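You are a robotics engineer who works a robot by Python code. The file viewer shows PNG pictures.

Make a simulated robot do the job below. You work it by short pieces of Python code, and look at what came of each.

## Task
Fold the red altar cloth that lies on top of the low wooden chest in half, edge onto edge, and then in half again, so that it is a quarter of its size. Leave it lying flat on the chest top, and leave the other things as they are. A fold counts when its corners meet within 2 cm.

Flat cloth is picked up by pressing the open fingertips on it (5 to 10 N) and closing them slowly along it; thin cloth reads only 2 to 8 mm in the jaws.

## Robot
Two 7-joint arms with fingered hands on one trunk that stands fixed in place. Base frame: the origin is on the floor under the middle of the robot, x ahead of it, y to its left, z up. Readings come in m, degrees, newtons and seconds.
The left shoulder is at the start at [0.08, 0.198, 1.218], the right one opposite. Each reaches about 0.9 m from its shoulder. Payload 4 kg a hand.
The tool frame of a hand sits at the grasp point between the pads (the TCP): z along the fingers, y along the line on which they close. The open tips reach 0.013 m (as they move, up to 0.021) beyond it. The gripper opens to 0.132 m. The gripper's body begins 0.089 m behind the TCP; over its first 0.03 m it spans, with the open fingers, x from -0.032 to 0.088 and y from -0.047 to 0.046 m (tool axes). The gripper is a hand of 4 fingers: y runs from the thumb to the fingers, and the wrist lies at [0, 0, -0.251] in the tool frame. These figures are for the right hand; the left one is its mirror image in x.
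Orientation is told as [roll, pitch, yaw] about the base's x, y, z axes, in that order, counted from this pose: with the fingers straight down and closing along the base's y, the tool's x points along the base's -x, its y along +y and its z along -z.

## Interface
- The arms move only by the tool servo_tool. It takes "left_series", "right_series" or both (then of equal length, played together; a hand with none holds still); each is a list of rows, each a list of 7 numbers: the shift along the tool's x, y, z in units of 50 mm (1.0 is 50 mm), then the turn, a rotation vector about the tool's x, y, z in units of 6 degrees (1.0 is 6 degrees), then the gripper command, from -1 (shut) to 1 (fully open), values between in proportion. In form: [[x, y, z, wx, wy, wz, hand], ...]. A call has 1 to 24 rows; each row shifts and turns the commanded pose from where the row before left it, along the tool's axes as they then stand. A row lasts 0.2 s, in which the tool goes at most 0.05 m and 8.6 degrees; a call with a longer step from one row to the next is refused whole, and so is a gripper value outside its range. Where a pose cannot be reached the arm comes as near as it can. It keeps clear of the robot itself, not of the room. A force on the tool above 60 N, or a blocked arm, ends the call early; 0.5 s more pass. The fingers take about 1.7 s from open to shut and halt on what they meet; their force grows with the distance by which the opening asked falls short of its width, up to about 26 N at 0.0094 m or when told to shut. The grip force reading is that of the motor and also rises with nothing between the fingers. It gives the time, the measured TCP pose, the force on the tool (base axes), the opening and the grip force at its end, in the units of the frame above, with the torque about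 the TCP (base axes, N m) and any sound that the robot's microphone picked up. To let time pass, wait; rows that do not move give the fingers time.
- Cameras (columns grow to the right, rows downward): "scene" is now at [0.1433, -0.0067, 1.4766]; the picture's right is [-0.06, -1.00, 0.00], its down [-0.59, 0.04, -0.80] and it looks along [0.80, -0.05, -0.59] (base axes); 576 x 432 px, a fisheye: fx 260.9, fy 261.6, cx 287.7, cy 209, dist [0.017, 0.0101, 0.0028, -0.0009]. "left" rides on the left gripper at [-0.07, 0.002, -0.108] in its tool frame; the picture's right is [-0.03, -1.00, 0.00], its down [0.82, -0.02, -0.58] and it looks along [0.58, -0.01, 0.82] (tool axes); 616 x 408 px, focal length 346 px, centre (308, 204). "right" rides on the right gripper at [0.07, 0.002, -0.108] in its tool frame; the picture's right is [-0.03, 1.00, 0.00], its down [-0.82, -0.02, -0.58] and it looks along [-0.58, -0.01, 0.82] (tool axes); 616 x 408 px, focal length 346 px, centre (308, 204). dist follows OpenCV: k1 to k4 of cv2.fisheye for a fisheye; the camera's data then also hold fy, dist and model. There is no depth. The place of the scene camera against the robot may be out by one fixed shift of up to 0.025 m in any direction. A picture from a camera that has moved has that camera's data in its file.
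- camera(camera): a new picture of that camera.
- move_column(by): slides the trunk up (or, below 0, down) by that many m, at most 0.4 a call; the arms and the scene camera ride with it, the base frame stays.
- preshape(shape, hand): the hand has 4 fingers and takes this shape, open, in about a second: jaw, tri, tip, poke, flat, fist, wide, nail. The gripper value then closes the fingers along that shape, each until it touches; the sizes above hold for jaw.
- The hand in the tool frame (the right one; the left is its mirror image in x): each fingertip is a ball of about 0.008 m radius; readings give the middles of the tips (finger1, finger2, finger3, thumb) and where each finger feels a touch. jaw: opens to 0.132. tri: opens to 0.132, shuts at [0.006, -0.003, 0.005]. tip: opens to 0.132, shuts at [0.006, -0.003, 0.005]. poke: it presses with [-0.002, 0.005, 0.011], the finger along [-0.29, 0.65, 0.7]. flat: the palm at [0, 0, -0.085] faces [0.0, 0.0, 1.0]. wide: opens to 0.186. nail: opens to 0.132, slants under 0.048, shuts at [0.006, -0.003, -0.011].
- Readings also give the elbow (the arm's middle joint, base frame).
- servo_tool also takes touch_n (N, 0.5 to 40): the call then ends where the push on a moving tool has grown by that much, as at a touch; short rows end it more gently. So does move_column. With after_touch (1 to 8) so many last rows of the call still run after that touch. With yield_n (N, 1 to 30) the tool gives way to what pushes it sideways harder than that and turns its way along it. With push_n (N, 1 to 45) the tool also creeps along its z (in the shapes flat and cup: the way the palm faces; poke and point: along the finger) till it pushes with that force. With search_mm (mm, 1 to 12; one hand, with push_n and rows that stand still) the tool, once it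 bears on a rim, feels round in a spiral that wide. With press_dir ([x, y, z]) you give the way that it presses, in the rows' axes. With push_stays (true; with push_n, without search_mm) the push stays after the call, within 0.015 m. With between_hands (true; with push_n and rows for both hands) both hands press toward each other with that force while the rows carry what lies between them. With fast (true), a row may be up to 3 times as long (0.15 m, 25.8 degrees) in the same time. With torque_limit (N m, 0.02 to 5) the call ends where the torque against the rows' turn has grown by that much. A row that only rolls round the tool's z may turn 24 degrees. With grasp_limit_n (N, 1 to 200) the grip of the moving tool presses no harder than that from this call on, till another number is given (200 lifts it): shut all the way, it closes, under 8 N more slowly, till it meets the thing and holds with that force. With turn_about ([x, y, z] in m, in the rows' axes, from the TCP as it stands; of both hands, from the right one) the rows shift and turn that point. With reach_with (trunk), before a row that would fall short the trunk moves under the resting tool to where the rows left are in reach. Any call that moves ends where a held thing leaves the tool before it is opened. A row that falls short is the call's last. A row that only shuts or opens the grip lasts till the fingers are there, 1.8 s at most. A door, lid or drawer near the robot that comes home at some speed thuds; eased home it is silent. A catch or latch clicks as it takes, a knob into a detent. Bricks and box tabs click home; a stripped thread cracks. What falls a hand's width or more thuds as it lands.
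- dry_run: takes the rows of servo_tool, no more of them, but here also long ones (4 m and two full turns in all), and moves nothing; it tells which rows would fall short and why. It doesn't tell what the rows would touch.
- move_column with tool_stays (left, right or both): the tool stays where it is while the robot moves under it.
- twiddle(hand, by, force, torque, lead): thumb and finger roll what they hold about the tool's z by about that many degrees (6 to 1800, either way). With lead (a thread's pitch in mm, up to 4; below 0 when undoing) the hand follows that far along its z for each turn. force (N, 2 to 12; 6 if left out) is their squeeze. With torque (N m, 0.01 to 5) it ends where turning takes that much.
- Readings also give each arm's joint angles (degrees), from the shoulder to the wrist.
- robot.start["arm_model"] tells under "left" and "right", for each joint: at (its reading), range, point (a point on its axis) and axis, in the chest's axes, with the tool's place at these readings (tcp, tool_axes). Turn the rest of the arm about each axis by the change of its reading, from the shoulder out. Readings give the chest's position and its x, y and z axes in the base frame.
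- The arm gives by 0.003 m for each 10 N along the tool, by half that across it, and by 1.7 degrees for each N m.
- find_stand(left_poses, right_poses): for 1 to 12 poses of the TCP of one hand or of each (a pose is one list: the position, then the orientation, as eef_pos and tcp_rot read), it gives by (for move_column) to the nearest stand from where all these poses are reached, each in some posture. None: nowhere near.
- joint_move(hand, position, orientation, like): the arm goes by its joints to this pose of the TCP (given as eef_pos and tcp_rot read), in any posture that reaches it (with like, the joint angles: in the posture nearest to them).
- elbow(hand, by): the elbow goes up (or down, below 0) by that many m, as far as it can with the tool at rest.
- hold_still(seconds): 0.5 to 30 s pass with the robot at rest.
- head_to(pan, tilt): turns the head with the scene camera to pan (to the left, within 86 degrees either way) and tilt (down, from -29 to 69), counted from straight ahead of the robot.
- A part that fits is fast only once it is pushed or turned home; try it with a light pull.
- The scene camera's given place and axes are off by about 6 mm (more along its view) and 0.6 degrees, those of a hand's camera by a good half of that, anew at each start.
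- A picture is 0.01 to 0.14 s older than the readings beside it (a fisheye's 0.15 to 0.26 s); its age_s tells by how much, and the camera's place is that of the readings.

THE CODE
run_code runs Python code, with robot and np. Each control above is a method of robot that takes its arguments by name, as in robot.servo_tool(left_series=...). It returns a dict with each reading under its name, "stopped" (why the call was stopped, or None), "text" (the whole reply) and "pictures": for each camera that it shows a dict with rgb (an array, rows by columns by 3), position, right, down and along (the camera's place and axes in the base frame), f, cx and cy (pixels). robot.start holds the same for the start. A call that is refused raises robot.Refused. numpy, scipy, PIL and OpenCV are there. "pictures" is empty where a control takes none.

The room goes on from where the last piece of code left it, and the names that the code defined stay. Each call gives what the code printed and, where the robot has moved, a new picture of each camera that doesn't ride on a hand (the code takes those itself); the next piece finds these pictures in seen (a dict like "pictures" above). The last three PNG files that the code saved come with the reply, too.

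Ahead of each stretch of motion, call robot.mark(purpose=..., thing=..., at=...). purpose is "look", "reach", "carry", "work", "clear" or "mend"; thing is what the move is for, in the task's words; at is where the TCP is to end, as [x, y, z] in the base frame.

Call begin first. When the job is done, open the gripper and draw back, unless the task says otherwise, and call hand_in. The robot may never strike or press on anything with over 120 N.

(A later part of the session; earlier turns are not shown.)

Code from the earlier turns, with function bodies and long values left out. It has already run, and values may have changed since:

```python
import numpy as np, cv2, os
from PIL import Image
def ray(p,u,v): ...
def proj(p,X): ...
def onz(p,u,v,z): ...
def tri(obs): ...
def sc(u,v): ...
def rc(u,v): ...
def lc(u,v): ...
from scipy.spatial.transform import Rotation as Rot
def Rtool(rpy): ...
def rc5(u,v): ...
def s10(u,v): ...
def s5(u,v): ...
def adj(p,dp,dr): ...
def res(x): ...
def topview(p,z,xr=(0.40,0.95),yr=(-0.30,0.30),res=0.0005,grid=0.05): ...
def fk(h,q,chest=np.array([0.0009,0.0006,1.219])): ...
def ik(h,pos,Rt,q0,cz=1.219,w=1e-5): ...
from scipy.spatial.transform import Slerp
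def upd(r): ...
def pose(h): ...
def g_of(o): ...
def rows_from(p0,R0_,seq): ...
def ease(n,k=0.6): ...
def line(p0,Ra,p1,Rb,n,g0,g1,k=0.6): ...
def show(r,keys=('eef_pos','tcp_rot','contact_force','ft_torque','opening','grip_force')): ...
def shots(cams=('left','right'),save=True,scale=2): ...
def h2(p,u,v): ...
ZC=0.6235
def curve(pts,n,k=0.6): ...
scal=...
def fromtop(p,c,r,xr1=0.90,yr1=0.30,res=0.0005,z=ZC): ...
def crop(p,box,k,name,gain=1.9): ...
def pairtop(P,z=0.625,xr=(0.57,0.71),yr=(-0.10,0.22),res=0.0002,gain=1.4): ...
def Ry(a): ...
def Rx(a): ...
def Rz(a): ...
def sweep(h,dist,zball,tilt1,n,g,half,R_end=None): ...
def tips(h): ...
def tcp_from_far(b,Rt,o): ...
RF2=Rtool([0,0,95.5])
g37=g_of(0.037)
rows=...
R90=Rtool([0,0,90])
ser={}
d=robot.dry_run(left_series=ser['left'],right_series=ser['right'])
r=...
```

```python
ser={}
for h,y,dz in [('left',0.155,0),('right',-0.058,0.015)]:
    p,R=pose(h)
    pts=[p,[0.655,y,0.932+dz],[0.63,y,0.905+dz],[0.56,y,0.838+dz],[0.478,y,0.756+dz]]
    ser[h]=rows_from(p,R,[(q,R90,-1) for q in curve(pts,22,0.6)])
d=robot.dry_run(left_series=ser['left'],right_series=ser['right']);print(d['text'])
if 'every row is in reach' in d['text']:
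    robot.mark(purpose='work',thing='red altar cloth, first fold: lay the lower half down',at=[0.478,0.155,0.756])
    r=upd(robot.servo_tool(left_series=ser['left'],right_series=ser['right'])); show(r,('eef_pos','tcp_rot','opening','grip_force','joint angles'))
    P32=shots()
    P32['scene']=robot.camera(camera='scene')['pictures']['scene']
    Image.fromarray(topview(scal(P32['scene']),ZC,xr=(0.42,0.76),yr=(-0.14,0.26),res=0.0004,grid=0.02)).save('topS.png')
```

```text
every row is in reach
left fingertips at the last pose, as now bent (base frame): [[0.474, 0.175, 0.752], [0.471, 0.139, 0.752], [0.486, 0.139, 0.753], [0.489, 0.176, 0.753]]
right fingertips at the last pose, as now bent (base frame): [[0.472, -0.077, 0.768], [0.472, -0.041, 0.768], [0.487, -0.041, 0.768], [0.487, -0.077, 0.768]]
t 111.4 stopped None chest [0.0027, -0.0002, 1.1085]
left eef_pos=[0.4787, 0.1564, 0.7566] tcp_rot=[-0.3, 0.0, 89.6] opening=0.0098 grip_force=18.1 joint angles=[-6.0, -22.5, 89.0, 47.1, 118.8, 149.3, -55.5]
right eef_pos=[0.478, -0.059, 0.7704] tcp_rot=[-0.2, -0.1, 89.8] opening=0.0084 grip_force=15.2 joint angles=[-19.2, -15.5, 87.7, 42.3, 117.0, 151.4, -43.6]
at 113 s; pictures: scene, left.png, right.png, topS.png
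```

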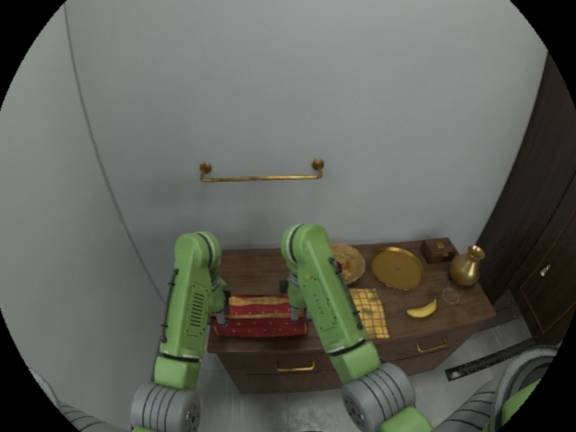

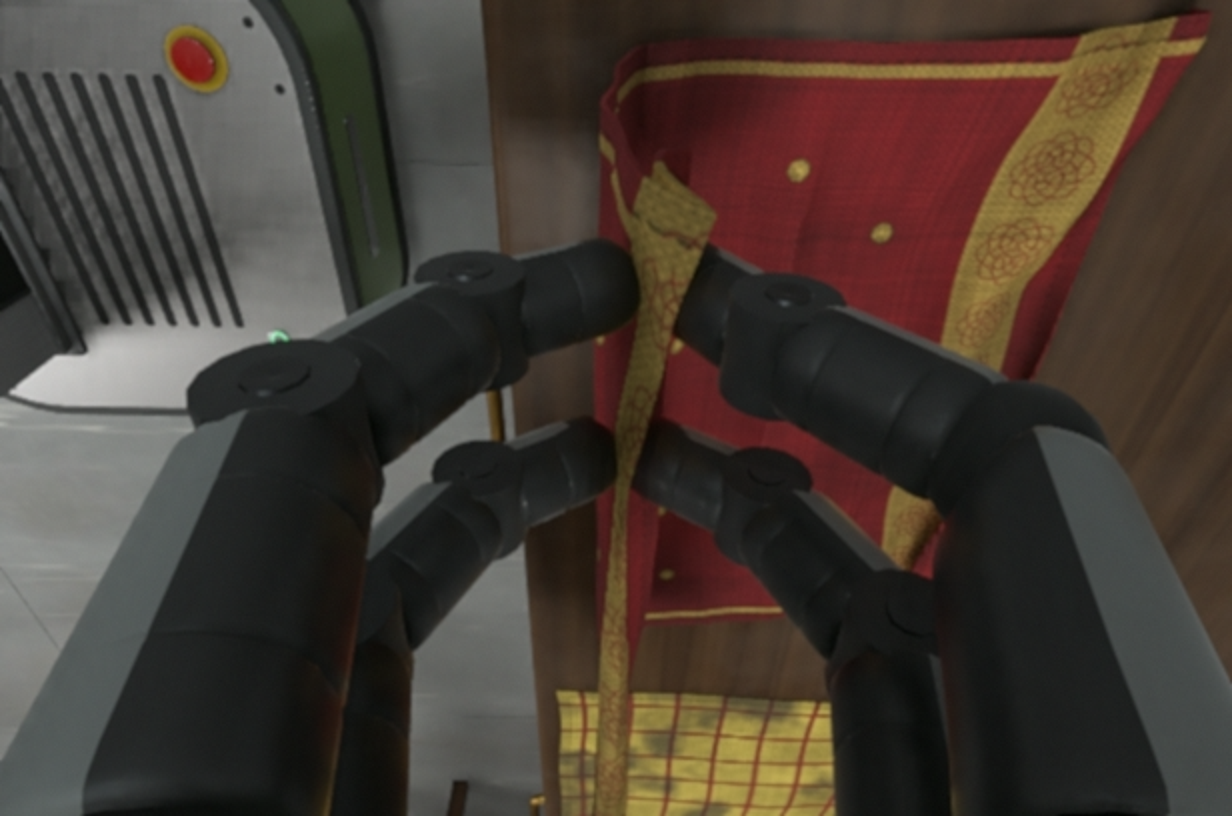

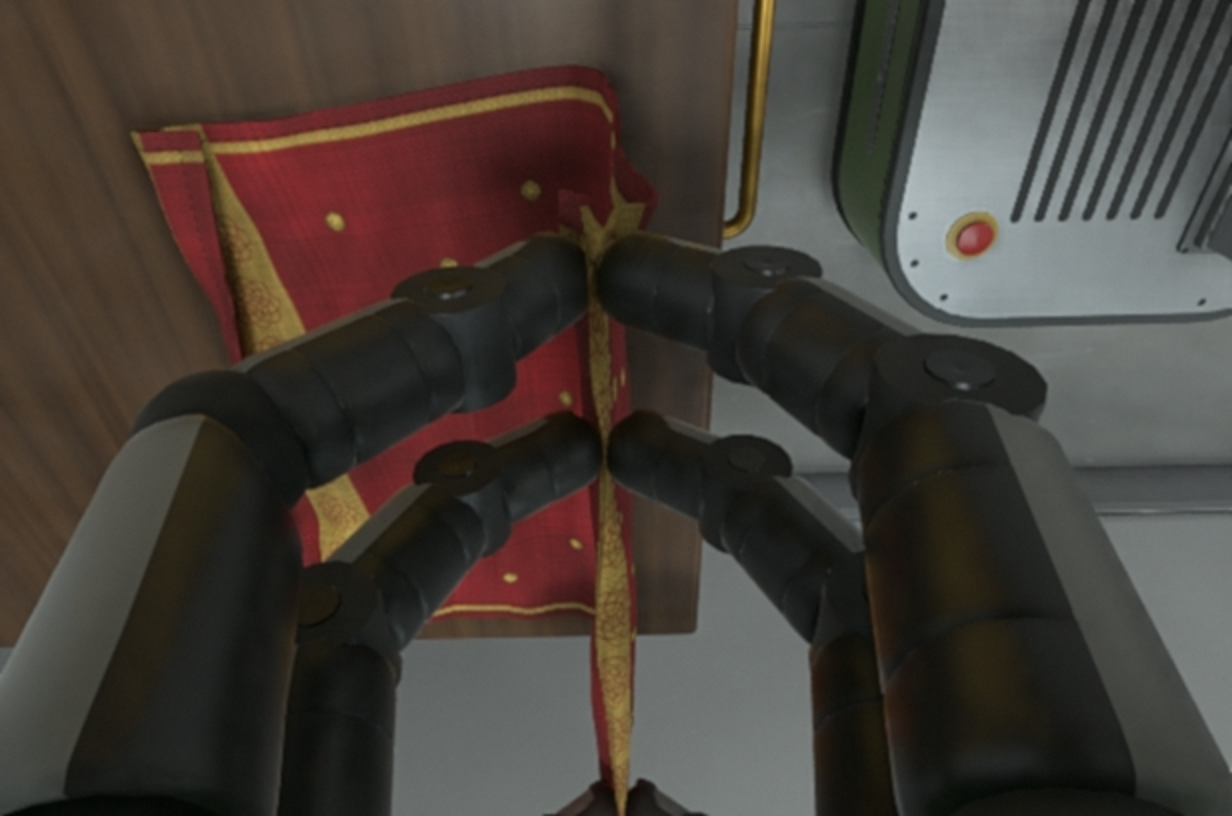

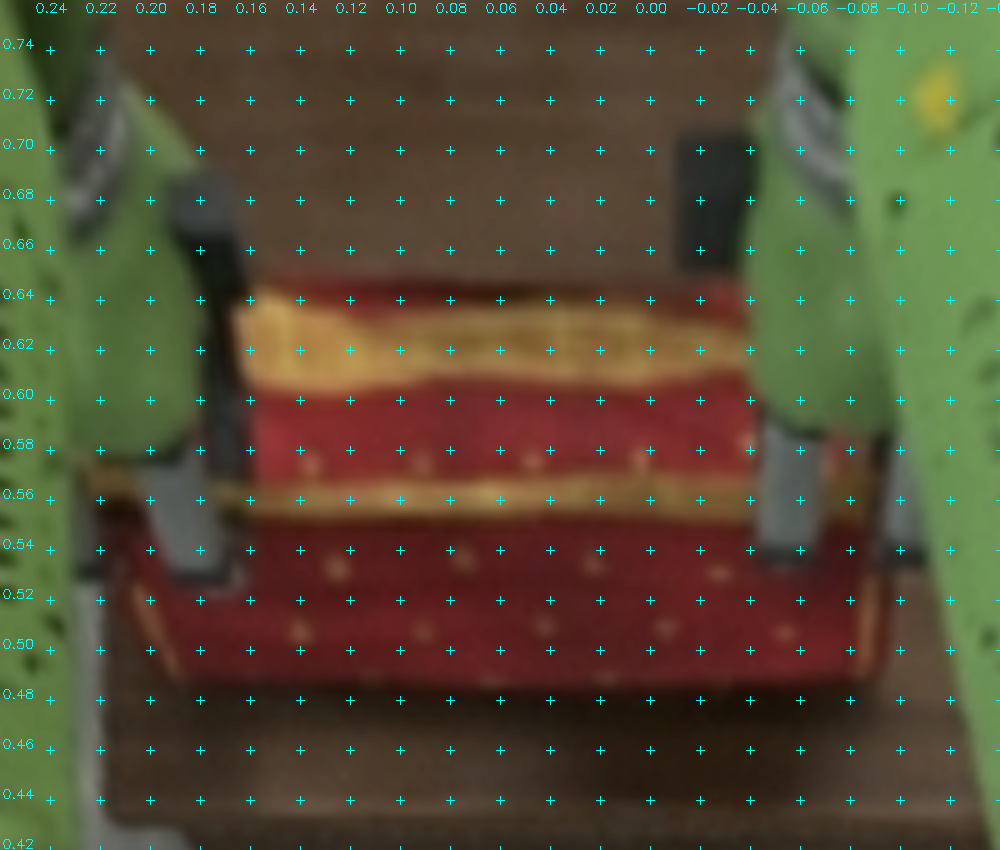

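```python
A,B=P32['left'],P32['right']
crop(B,(50,50,170,200),8,'r.png',2.0)
crop(A,(460,0,616,210),6,'l.png',2.0)
print('L corner',onz(*h2(A,1212,13),0.6235),onz(*h2(A,1212,13),0.63))
print('L band in',onz(*h2(A,1078,37),0.6235),'band out',onz(*h2(A,1176,16),0.6235))
for z in [0.623,0.626,0.629,0.632,0.635,0.638,0.641]:
    print(z,'crease',onz(*h2(B,131,132),z),'tip',onz(*h2(B,203,126),z),'under',onz(*h2(B,163,128),z))
print('side',onz(*h2(B,240,121),0.6235),onz(*h2(B,400,92),0.6235),onz(*h2(B,560,65),0.6235))
print('dots',onz(*h2(B,335,221),0.6235),onz(*h2(B,530,189),0.6235),onz(*h2(A,881,232),0.6235),onz(*h2(A,798,170),0.6235))
```

```text
L corner [0.6596 0.2066 0.6235] [0.6547 0.2072 0.63  ]
L band in [0.6214 0.1994 0.6235] band out [0.649  0.2056 0.6235]
0.623 crease [ 0.6492 -0.0729  0.623 ] tip [ 0.6231 -0.0742  0.623 ] under [ 0.6374 -0.0739  0.623 ]
0.626 crease [ 0.6472 -0.0736  0.626 ] tip [ 0.6213 -0.0748  0.626 ] under [ 0.6355 -0.0746  0.626 ]
0.629 crease [ 0.6451 -0.0742  0.629 ] tip [ 0.6196 -0.0755  0.629 ] under [ 0.6336 -0.0752  0.629 ]
0.632 crease [ 0.6431 -0.0749  0.632 ] tip [ 0.6179 -0.0761  0.632 ] under [ 0.6317 -0.0759  0.632 ]
0.635 crease [ 0.6411 -0.0756  0.635 ] tip [ 0.6161 -0.0768  0.635 ] under [ 0.6298 -0.0765  0.635 ]
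0.638 crease [ 0.639  -0.0762  0.638 ] tip [ 0.6144 -0.0774  0.638 ] under [ 0.6279 -0.0772  0.638 ]
0.641 crease [ 0.637  -0.0769  0.641 ] tip [ 0.6127 -0.0781  0.641 ] under [ 0.626  -0.0778  0.641 ]
side [ 0.6093 -0.0755  0.6235] [ 0.5515 -0.0832  0.6235] [ 0.4963 -0.0899  0.6235]
dots [ 0.5856 -0.0389  0.6235] [ 0.5106 -0.0489  0.6235] [0.5753 0.1358 0.6235] [0.5414 0.1573 0.6235]
at 113 s; pictures: r.png, l.png
```

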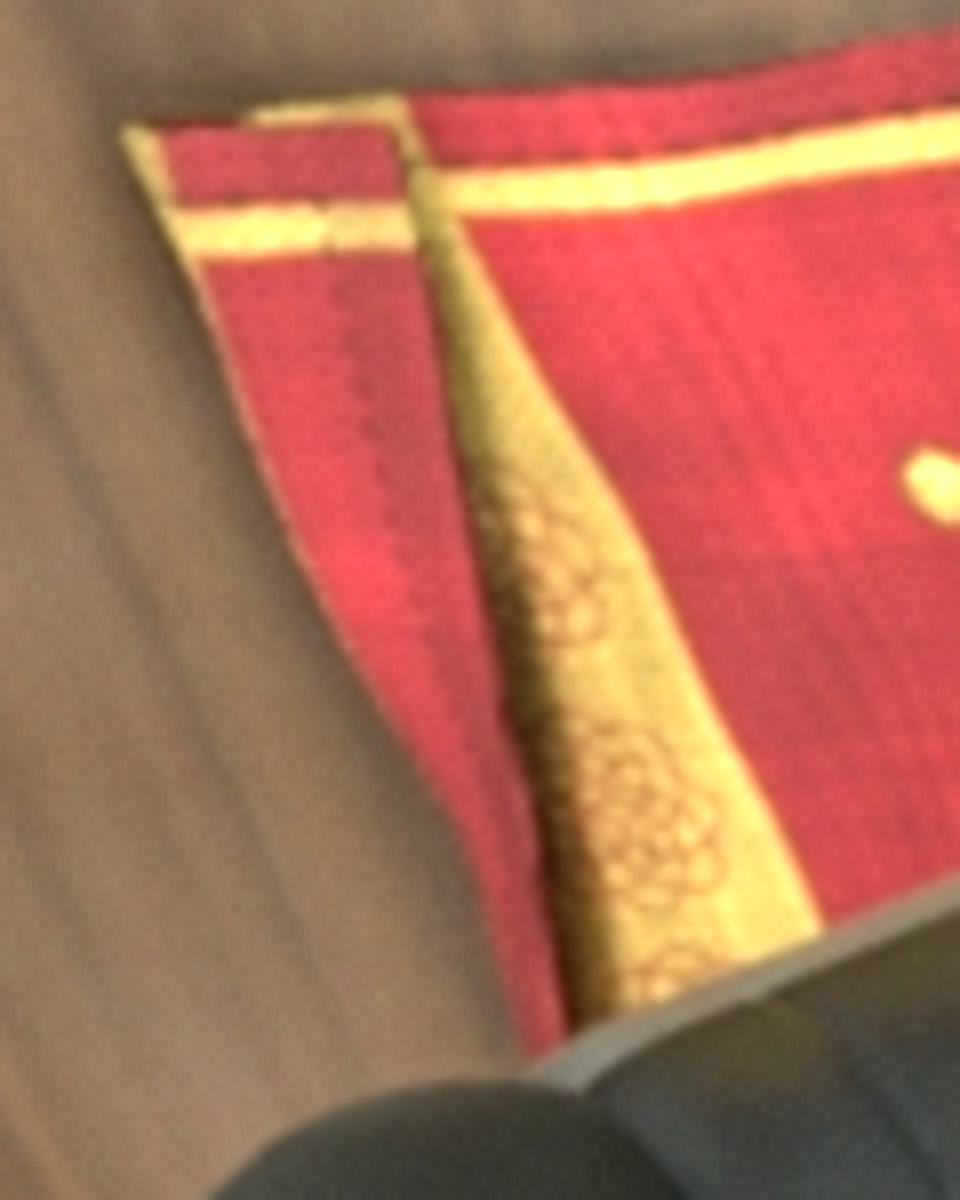

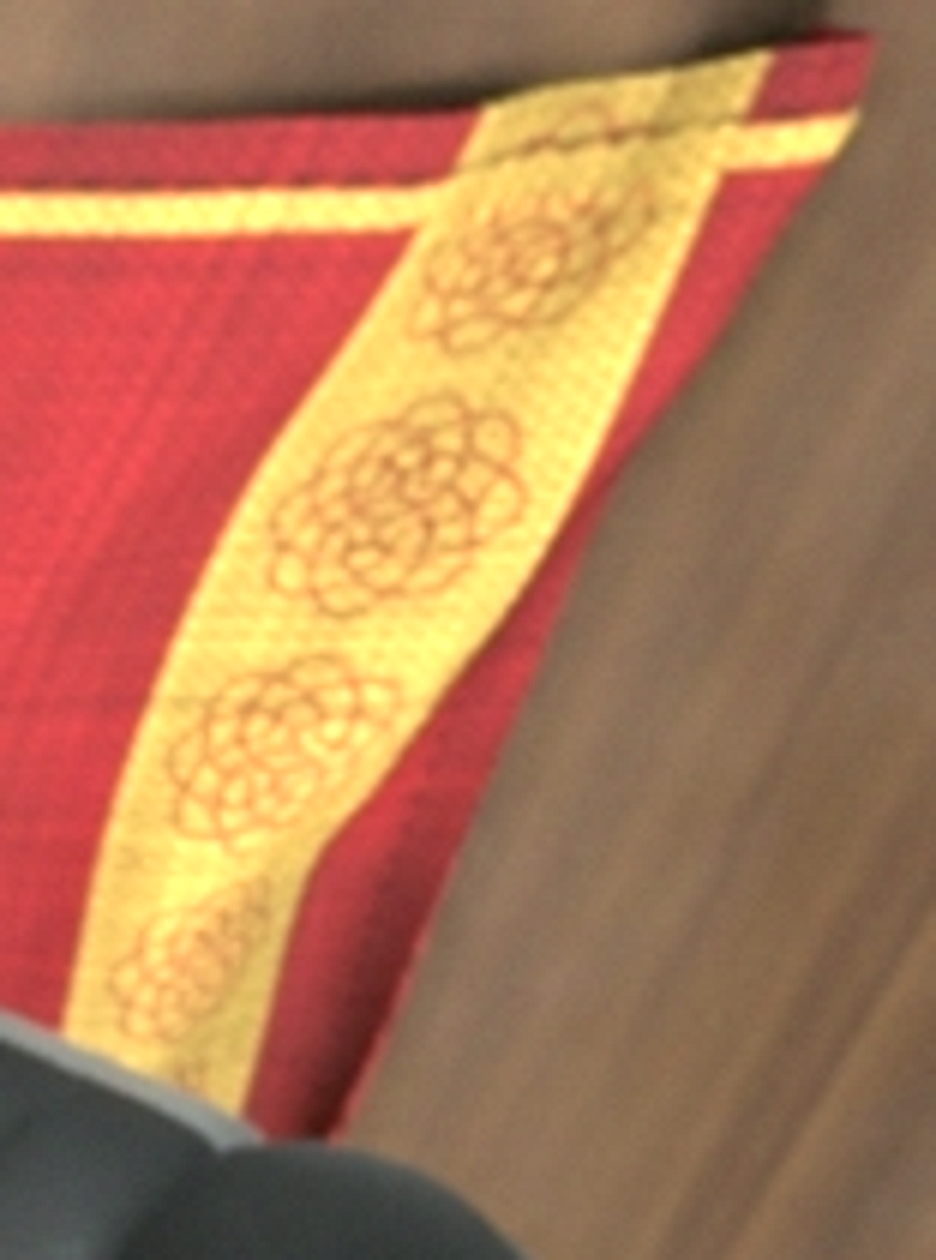

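```python
RTf=Ry(-25)@Rtool([0,0,92.5])
ser={}
for h,y1,dx in [('left',0.170,0.0),('right',-0.043,0.014)]:
    p,R=pose(h)
    f=lambda t:p[1]+(y1-p[1])*t
    pts=[p,[0.500,f(0.25),0.752+dx],[0.535+dx/2,f(0.65),0.717+dx/2],[0.572+dx,y1,0.672]]
    sl=Slerp([0,1],Rot.from_matrix([R,RTf]))
    ser[h]=rows_from(p,R,[(q,sl(t).as_matrix(),-1) for q,t in zip(curve(pts,13),np.minimum(ease(13),1))])
d=robot.dry_run(left_series=ser['left'],right_series=ser['right']);print(d['text'])
if 'every row is in reach' in d['text']:
    robot.mark(purpose='work',thing='red altar cloth, first fold: upper half onto the lower, edge onto edge',at=[0.616,0.170,0.637])
    r=upd(robot.servo_tool(left_series=ser['left'],right_series=ser['right'])); show(r,('eef_pos','tcp_rot','opening','grip_force','joint angles'))
    P33=shots()
    P33['scene']=robot.camera(camera='scene')['pictures']['scene']
    Image.fromarray(topview(scal(P33['scene']),ZC,xr=(0.42,0.76),yr=(-0.14,0.26),res=0.0004,grid=0.02)).save('topS.png')
```

```text
every row is in reach
left fingertips at the last pose, as now bent (base frame): [[0.568, 0.189, 0.666], [0.567, 0.152, 0.665], [0.58, 0.153, 0.672], [0.581, 0.19, 0.672]]
right fingertips at the last pose, as now bent (base frame): [[0.583, -0.061, 0.667], [0.581, -0.025, 0.666], [0.595, -0.024, 0.673], [0.596, -0.06, 0.674]]
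t 118.7 stopped None chest [0.0029, 0.0001, 1.1085]
left eef_pos=[0.5709, 0.1707, 0.6721] tcp_rot=[-24.9, 1.1, 92.6] opening=0.0097 grip_force=17.9 joint angles=[-4.0, -16.7, 54.8, 70.5, 147.1, 100.7, -24.5]
right eef_pos=[0.5873, -0.0413, 0.6719] tcp_rot=[-24.7, 1.4, 92.4] opening=0.0081 grip_force=15.5 joint angles=[-21.3, -5.8, 50.7, 61.7, 140.0, 100.5, -13.2]
at 120 s; pictures: scene, left.png, right.png, topS.png
```

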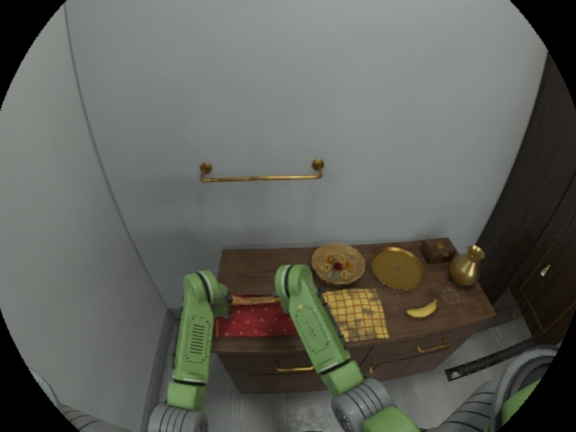

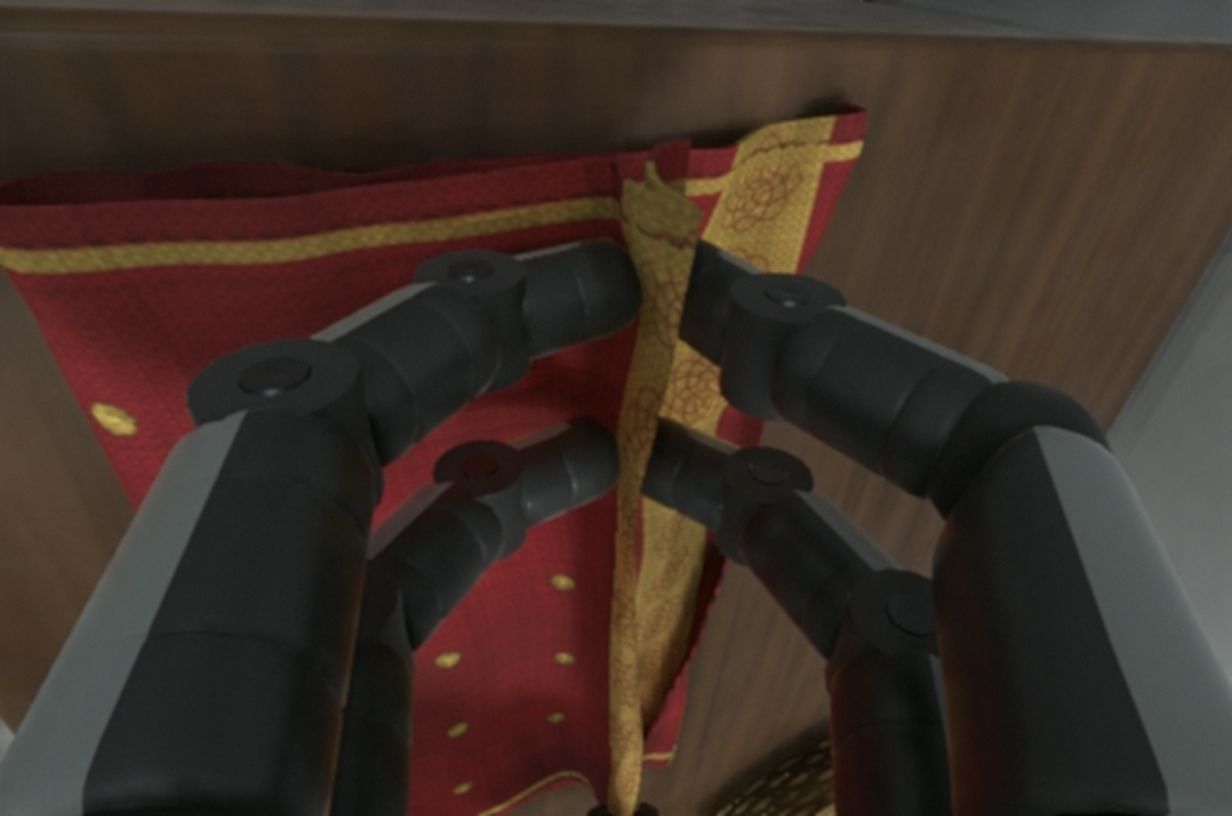

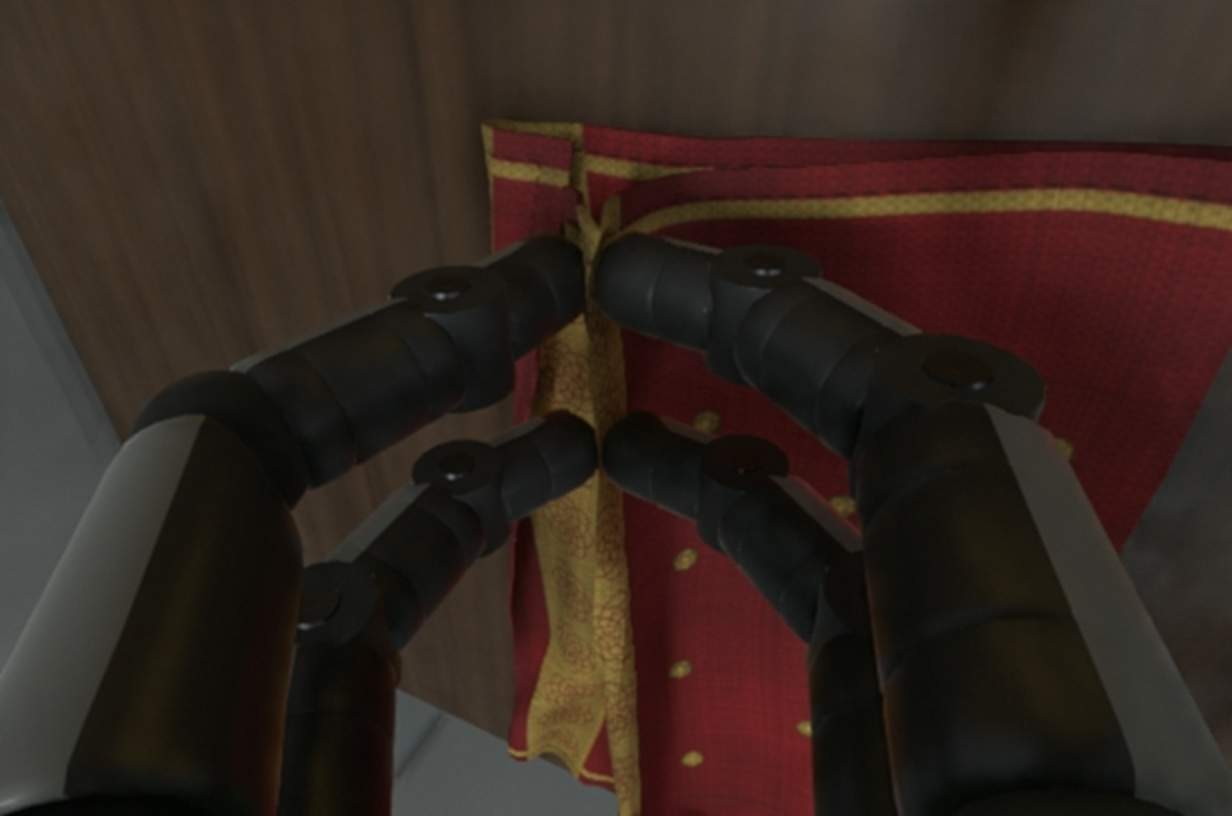

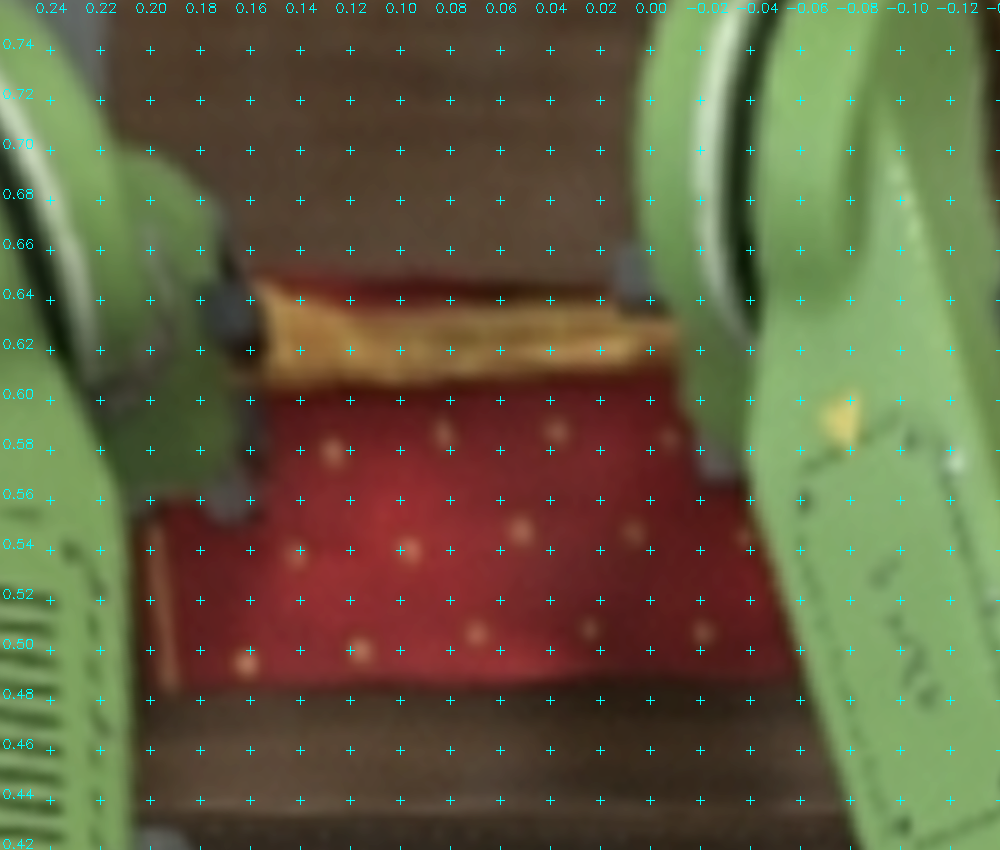

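```python
P34=shots(['left','right','scene'])
print(pose('left'),pose('right'))
print(tips('left'),tips('right'))
```

```text
(array([0.5709, 0.1707, 0.6721]), array([[ 0.0454, -0.9057,  0.4214],
       [-0.9988, -0.0492,  0.0017],
       [ 0.0192, -0.421 , -0.9069]])) (array([ 0.5873, -0.0413,  0.6719]), array([[ 0.0419, -0.9073,  0.4184],
       [-0.9988, -0.0482, -0.0047],
       [ 0.0244, -0.4177, -0.9082]]))
[[0.5665 0.1887 0.6681]
 [0.5668 0.1524 0.6672]
 [0.5788 0.1534 0.6732]
 [0.5805 0.1903 0.6739]] [[ 0.5843 -0.0602  0.6667]
 [ 0.5814 -0.024   0.6651]
 [ 0.5958 -0.0223  0.6716]
 [ 0.5987 -0.0584  0.6729]]
at 124 s; pictures: left.png, right.png, scene.png
```

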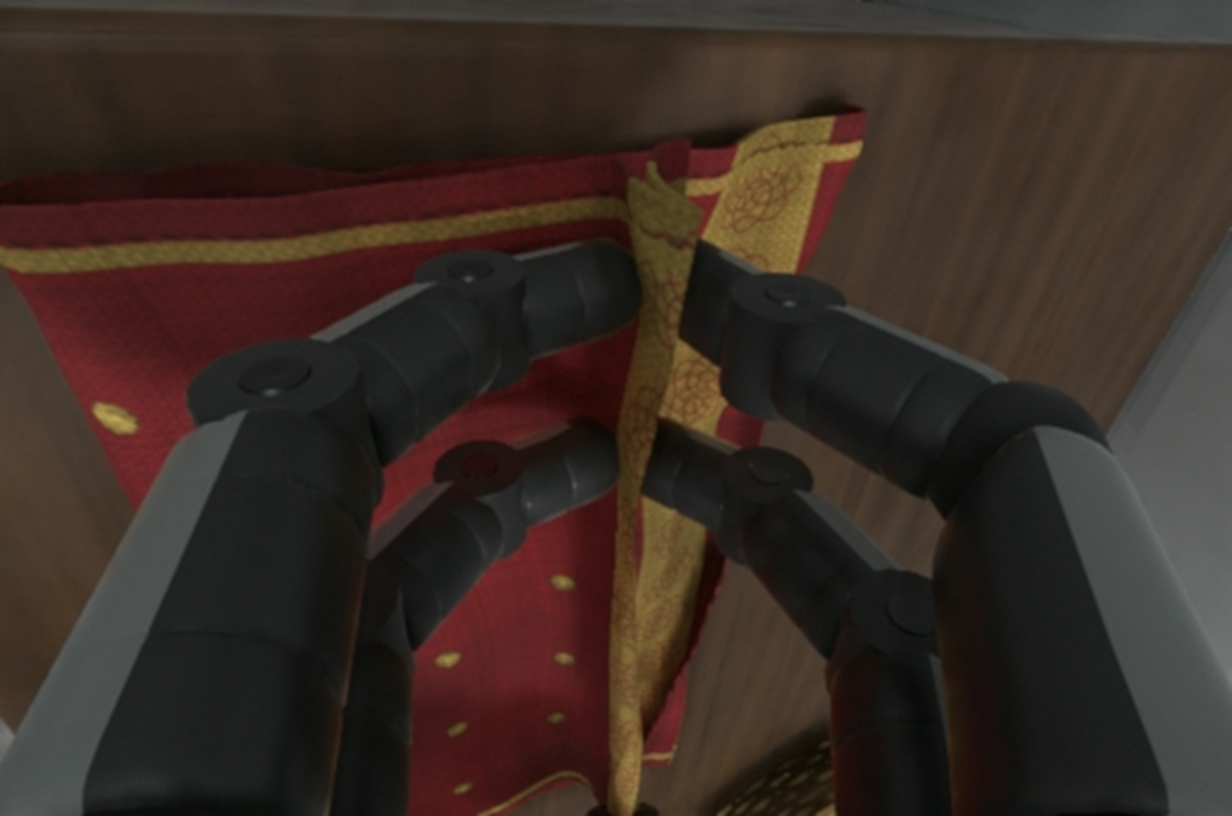

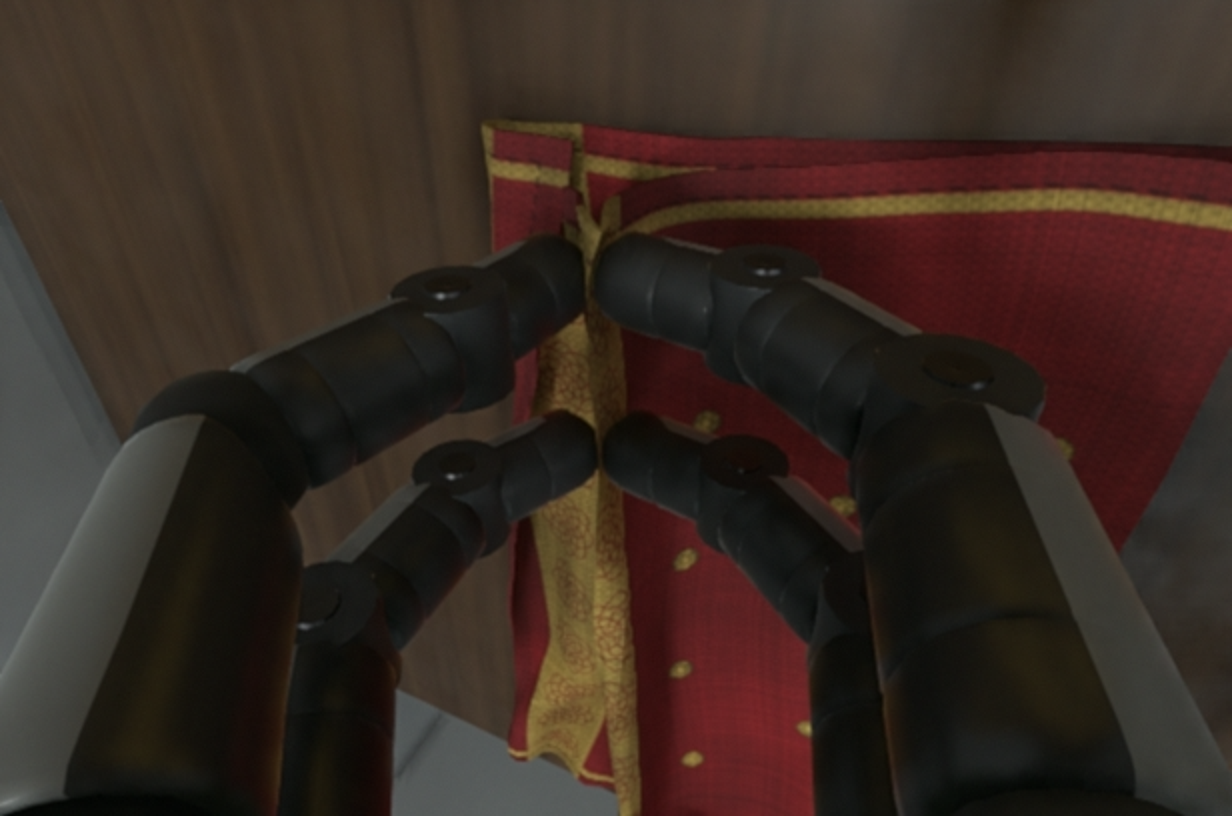

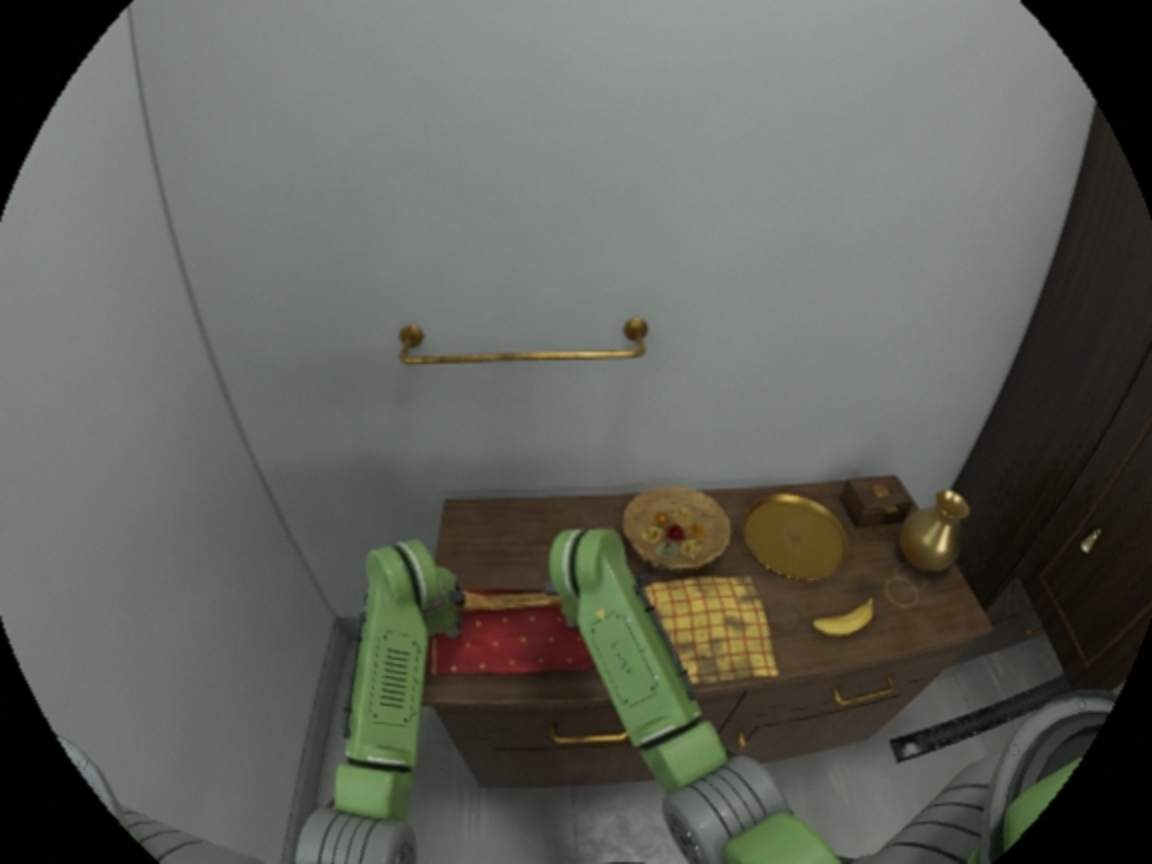

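```python
def tiltR(t): return Ry(-t)@Rtool([0,0,92.5])
def tcp_of(c,R): return np.array(c)-R@np.array([0,0,0.005])
path=[(0.594,0.666,26),(0.600,0.659,28),(0.603,0.652,30),(0.600,0.646,29),(0.596,0.641,25),(0.594,0.638,18),(0.594,0.6365,11),(0.594,0.6355,4),(0.594,0.635,0)]
ser={}
for h,dx,y0,y1 in [('left',-0.0165,0.171,0.170),('right',0,-0.0413,-0.043)]:
    p,R=pose(h); seq=[]
    for i,(x,z,t) in enumerate(path):
        Rr=tiltR(t); y=y0+(y1-y0)*(i+1)/len(path)
        seq.append((tcp_of([x+dx,y,z],Rr),Rr,-1))
    ser[h]=rows_from(p,R,seq)
d=robot.dry_run(left_series=ser['left'],right_series=ser['right']); print(d['text'][:600])
robot.mark(purpose='work',thing='red altar cloth',at=[0.594,-0.043,0.640])
r=upd(robot.servo_tool(left_series=ser['left'],right_series=ser['right'])); show(r)
print(tips('left'),tips('right'))
P35=shots(['left','right'])
```

```text
every row is in reach
left fingertips at the last pose, as now bent (base frame): [[0.572, 0.188, 0.637], [0.572, 0.152, 0.636], [0.586, 0.152, 0.636], [0.587, 0.19, 0.635]]
right fingertips at the last pose, as now bent (base frame): [[0.589, -0.062, 0.637], [0.586, -0.026, 0.638], [0.602, -0.026, 0.637], [0.604, -0.062, 0.637]]
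t 129.2 stopped None chest [0.0039, 0.0003, 1.1092]
left eef_pos=[0.5776, 0.1699, 0.6385] tcp_rot=[-0.1, 0.1, 92.4] contact_force=[0.1, -1.1, -0.4] ft_torque=[0.01, 0.01, 0.02] opening=0.0094 grip_force=18.3
right eef_pos=[0.5939, -0.0429, 0.643] tcp_rot=[-0.2, -0.3, 92.5] contact_force=[-1.0, 2.8, 0.2] ft_torque=[0.0, -0.05, 0.0] opening=0.0077 grip_force=15.5
[[0.572  0.188  0.6367]
 [0.5702 0.1513 0.6356]
 [0.5851 0.1525 0.6362]
 [0.5872 0.1894 0.6361]] [[ 0.5889 -0.0617  0.6393]
 [ 0.5858 -0.0255  0.6395]
 [ 0.6016 -0.0239  0.6394]
 [ 0.6021 -0.0608  0.6402]]
at 130 s; pictures: scene, left.png, right.png
```

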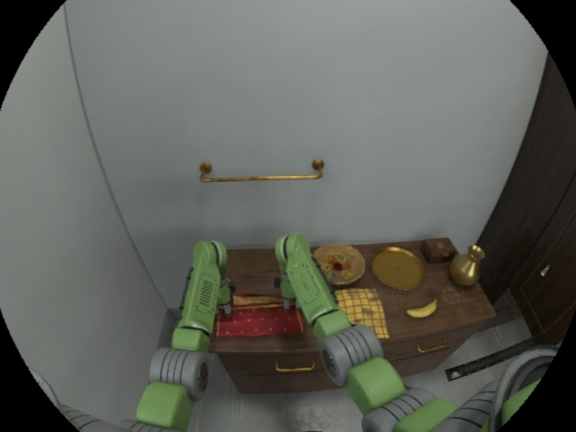

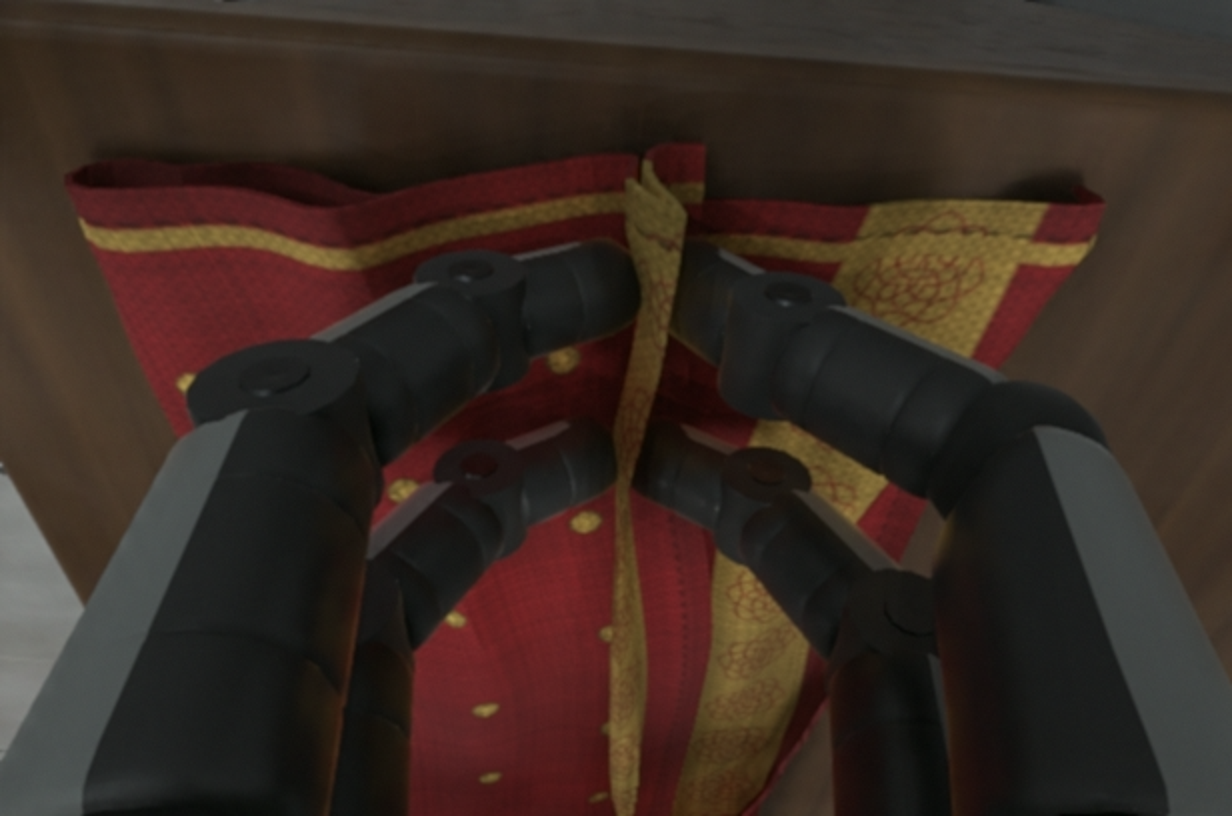

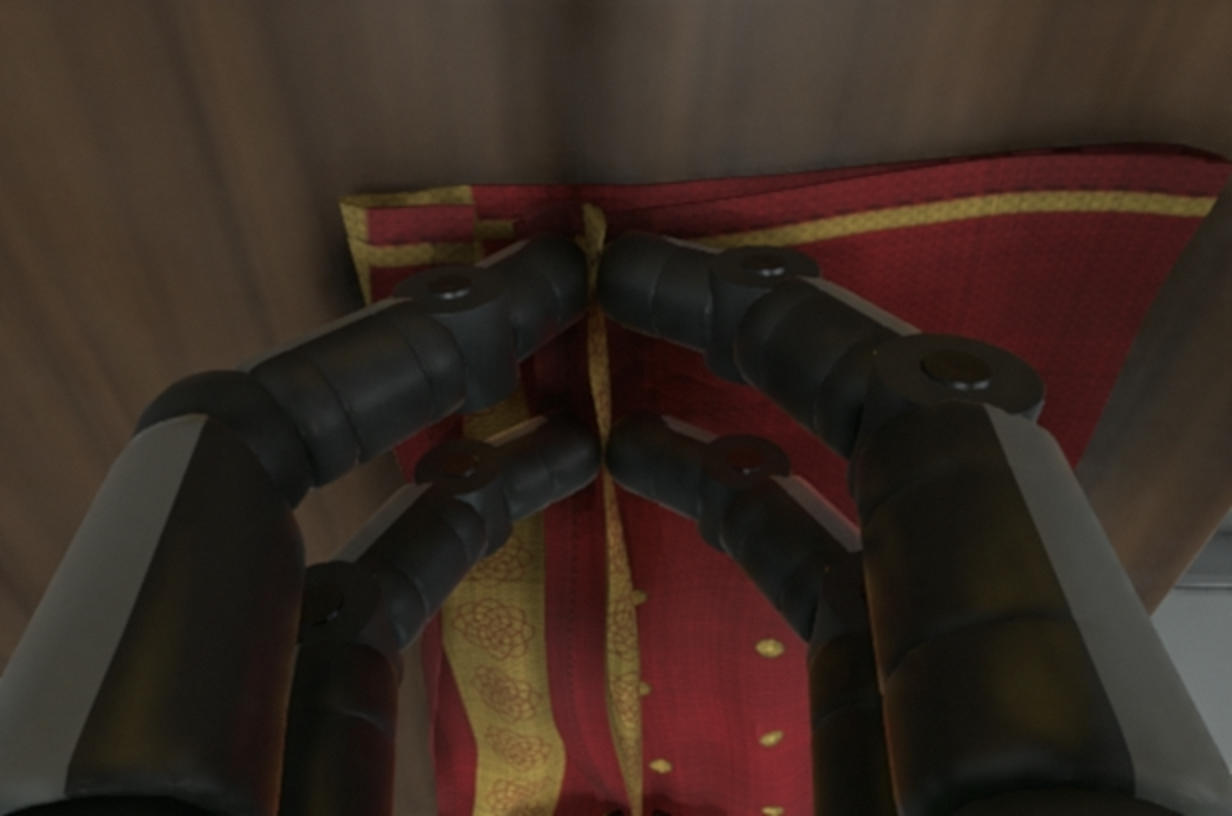

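```python
crop(P35['right'],(160,80,360,240),6,'a.png',gain=2.6)
crop(P35['right'],(200,190,380,408),5,'b.png',gain=2.4)
crop(P35['left'],(270,60,430,260),6,'c.png',gain=2.4)
```

```text
at 130 s; pictures: a.png, b.png, c.png
```

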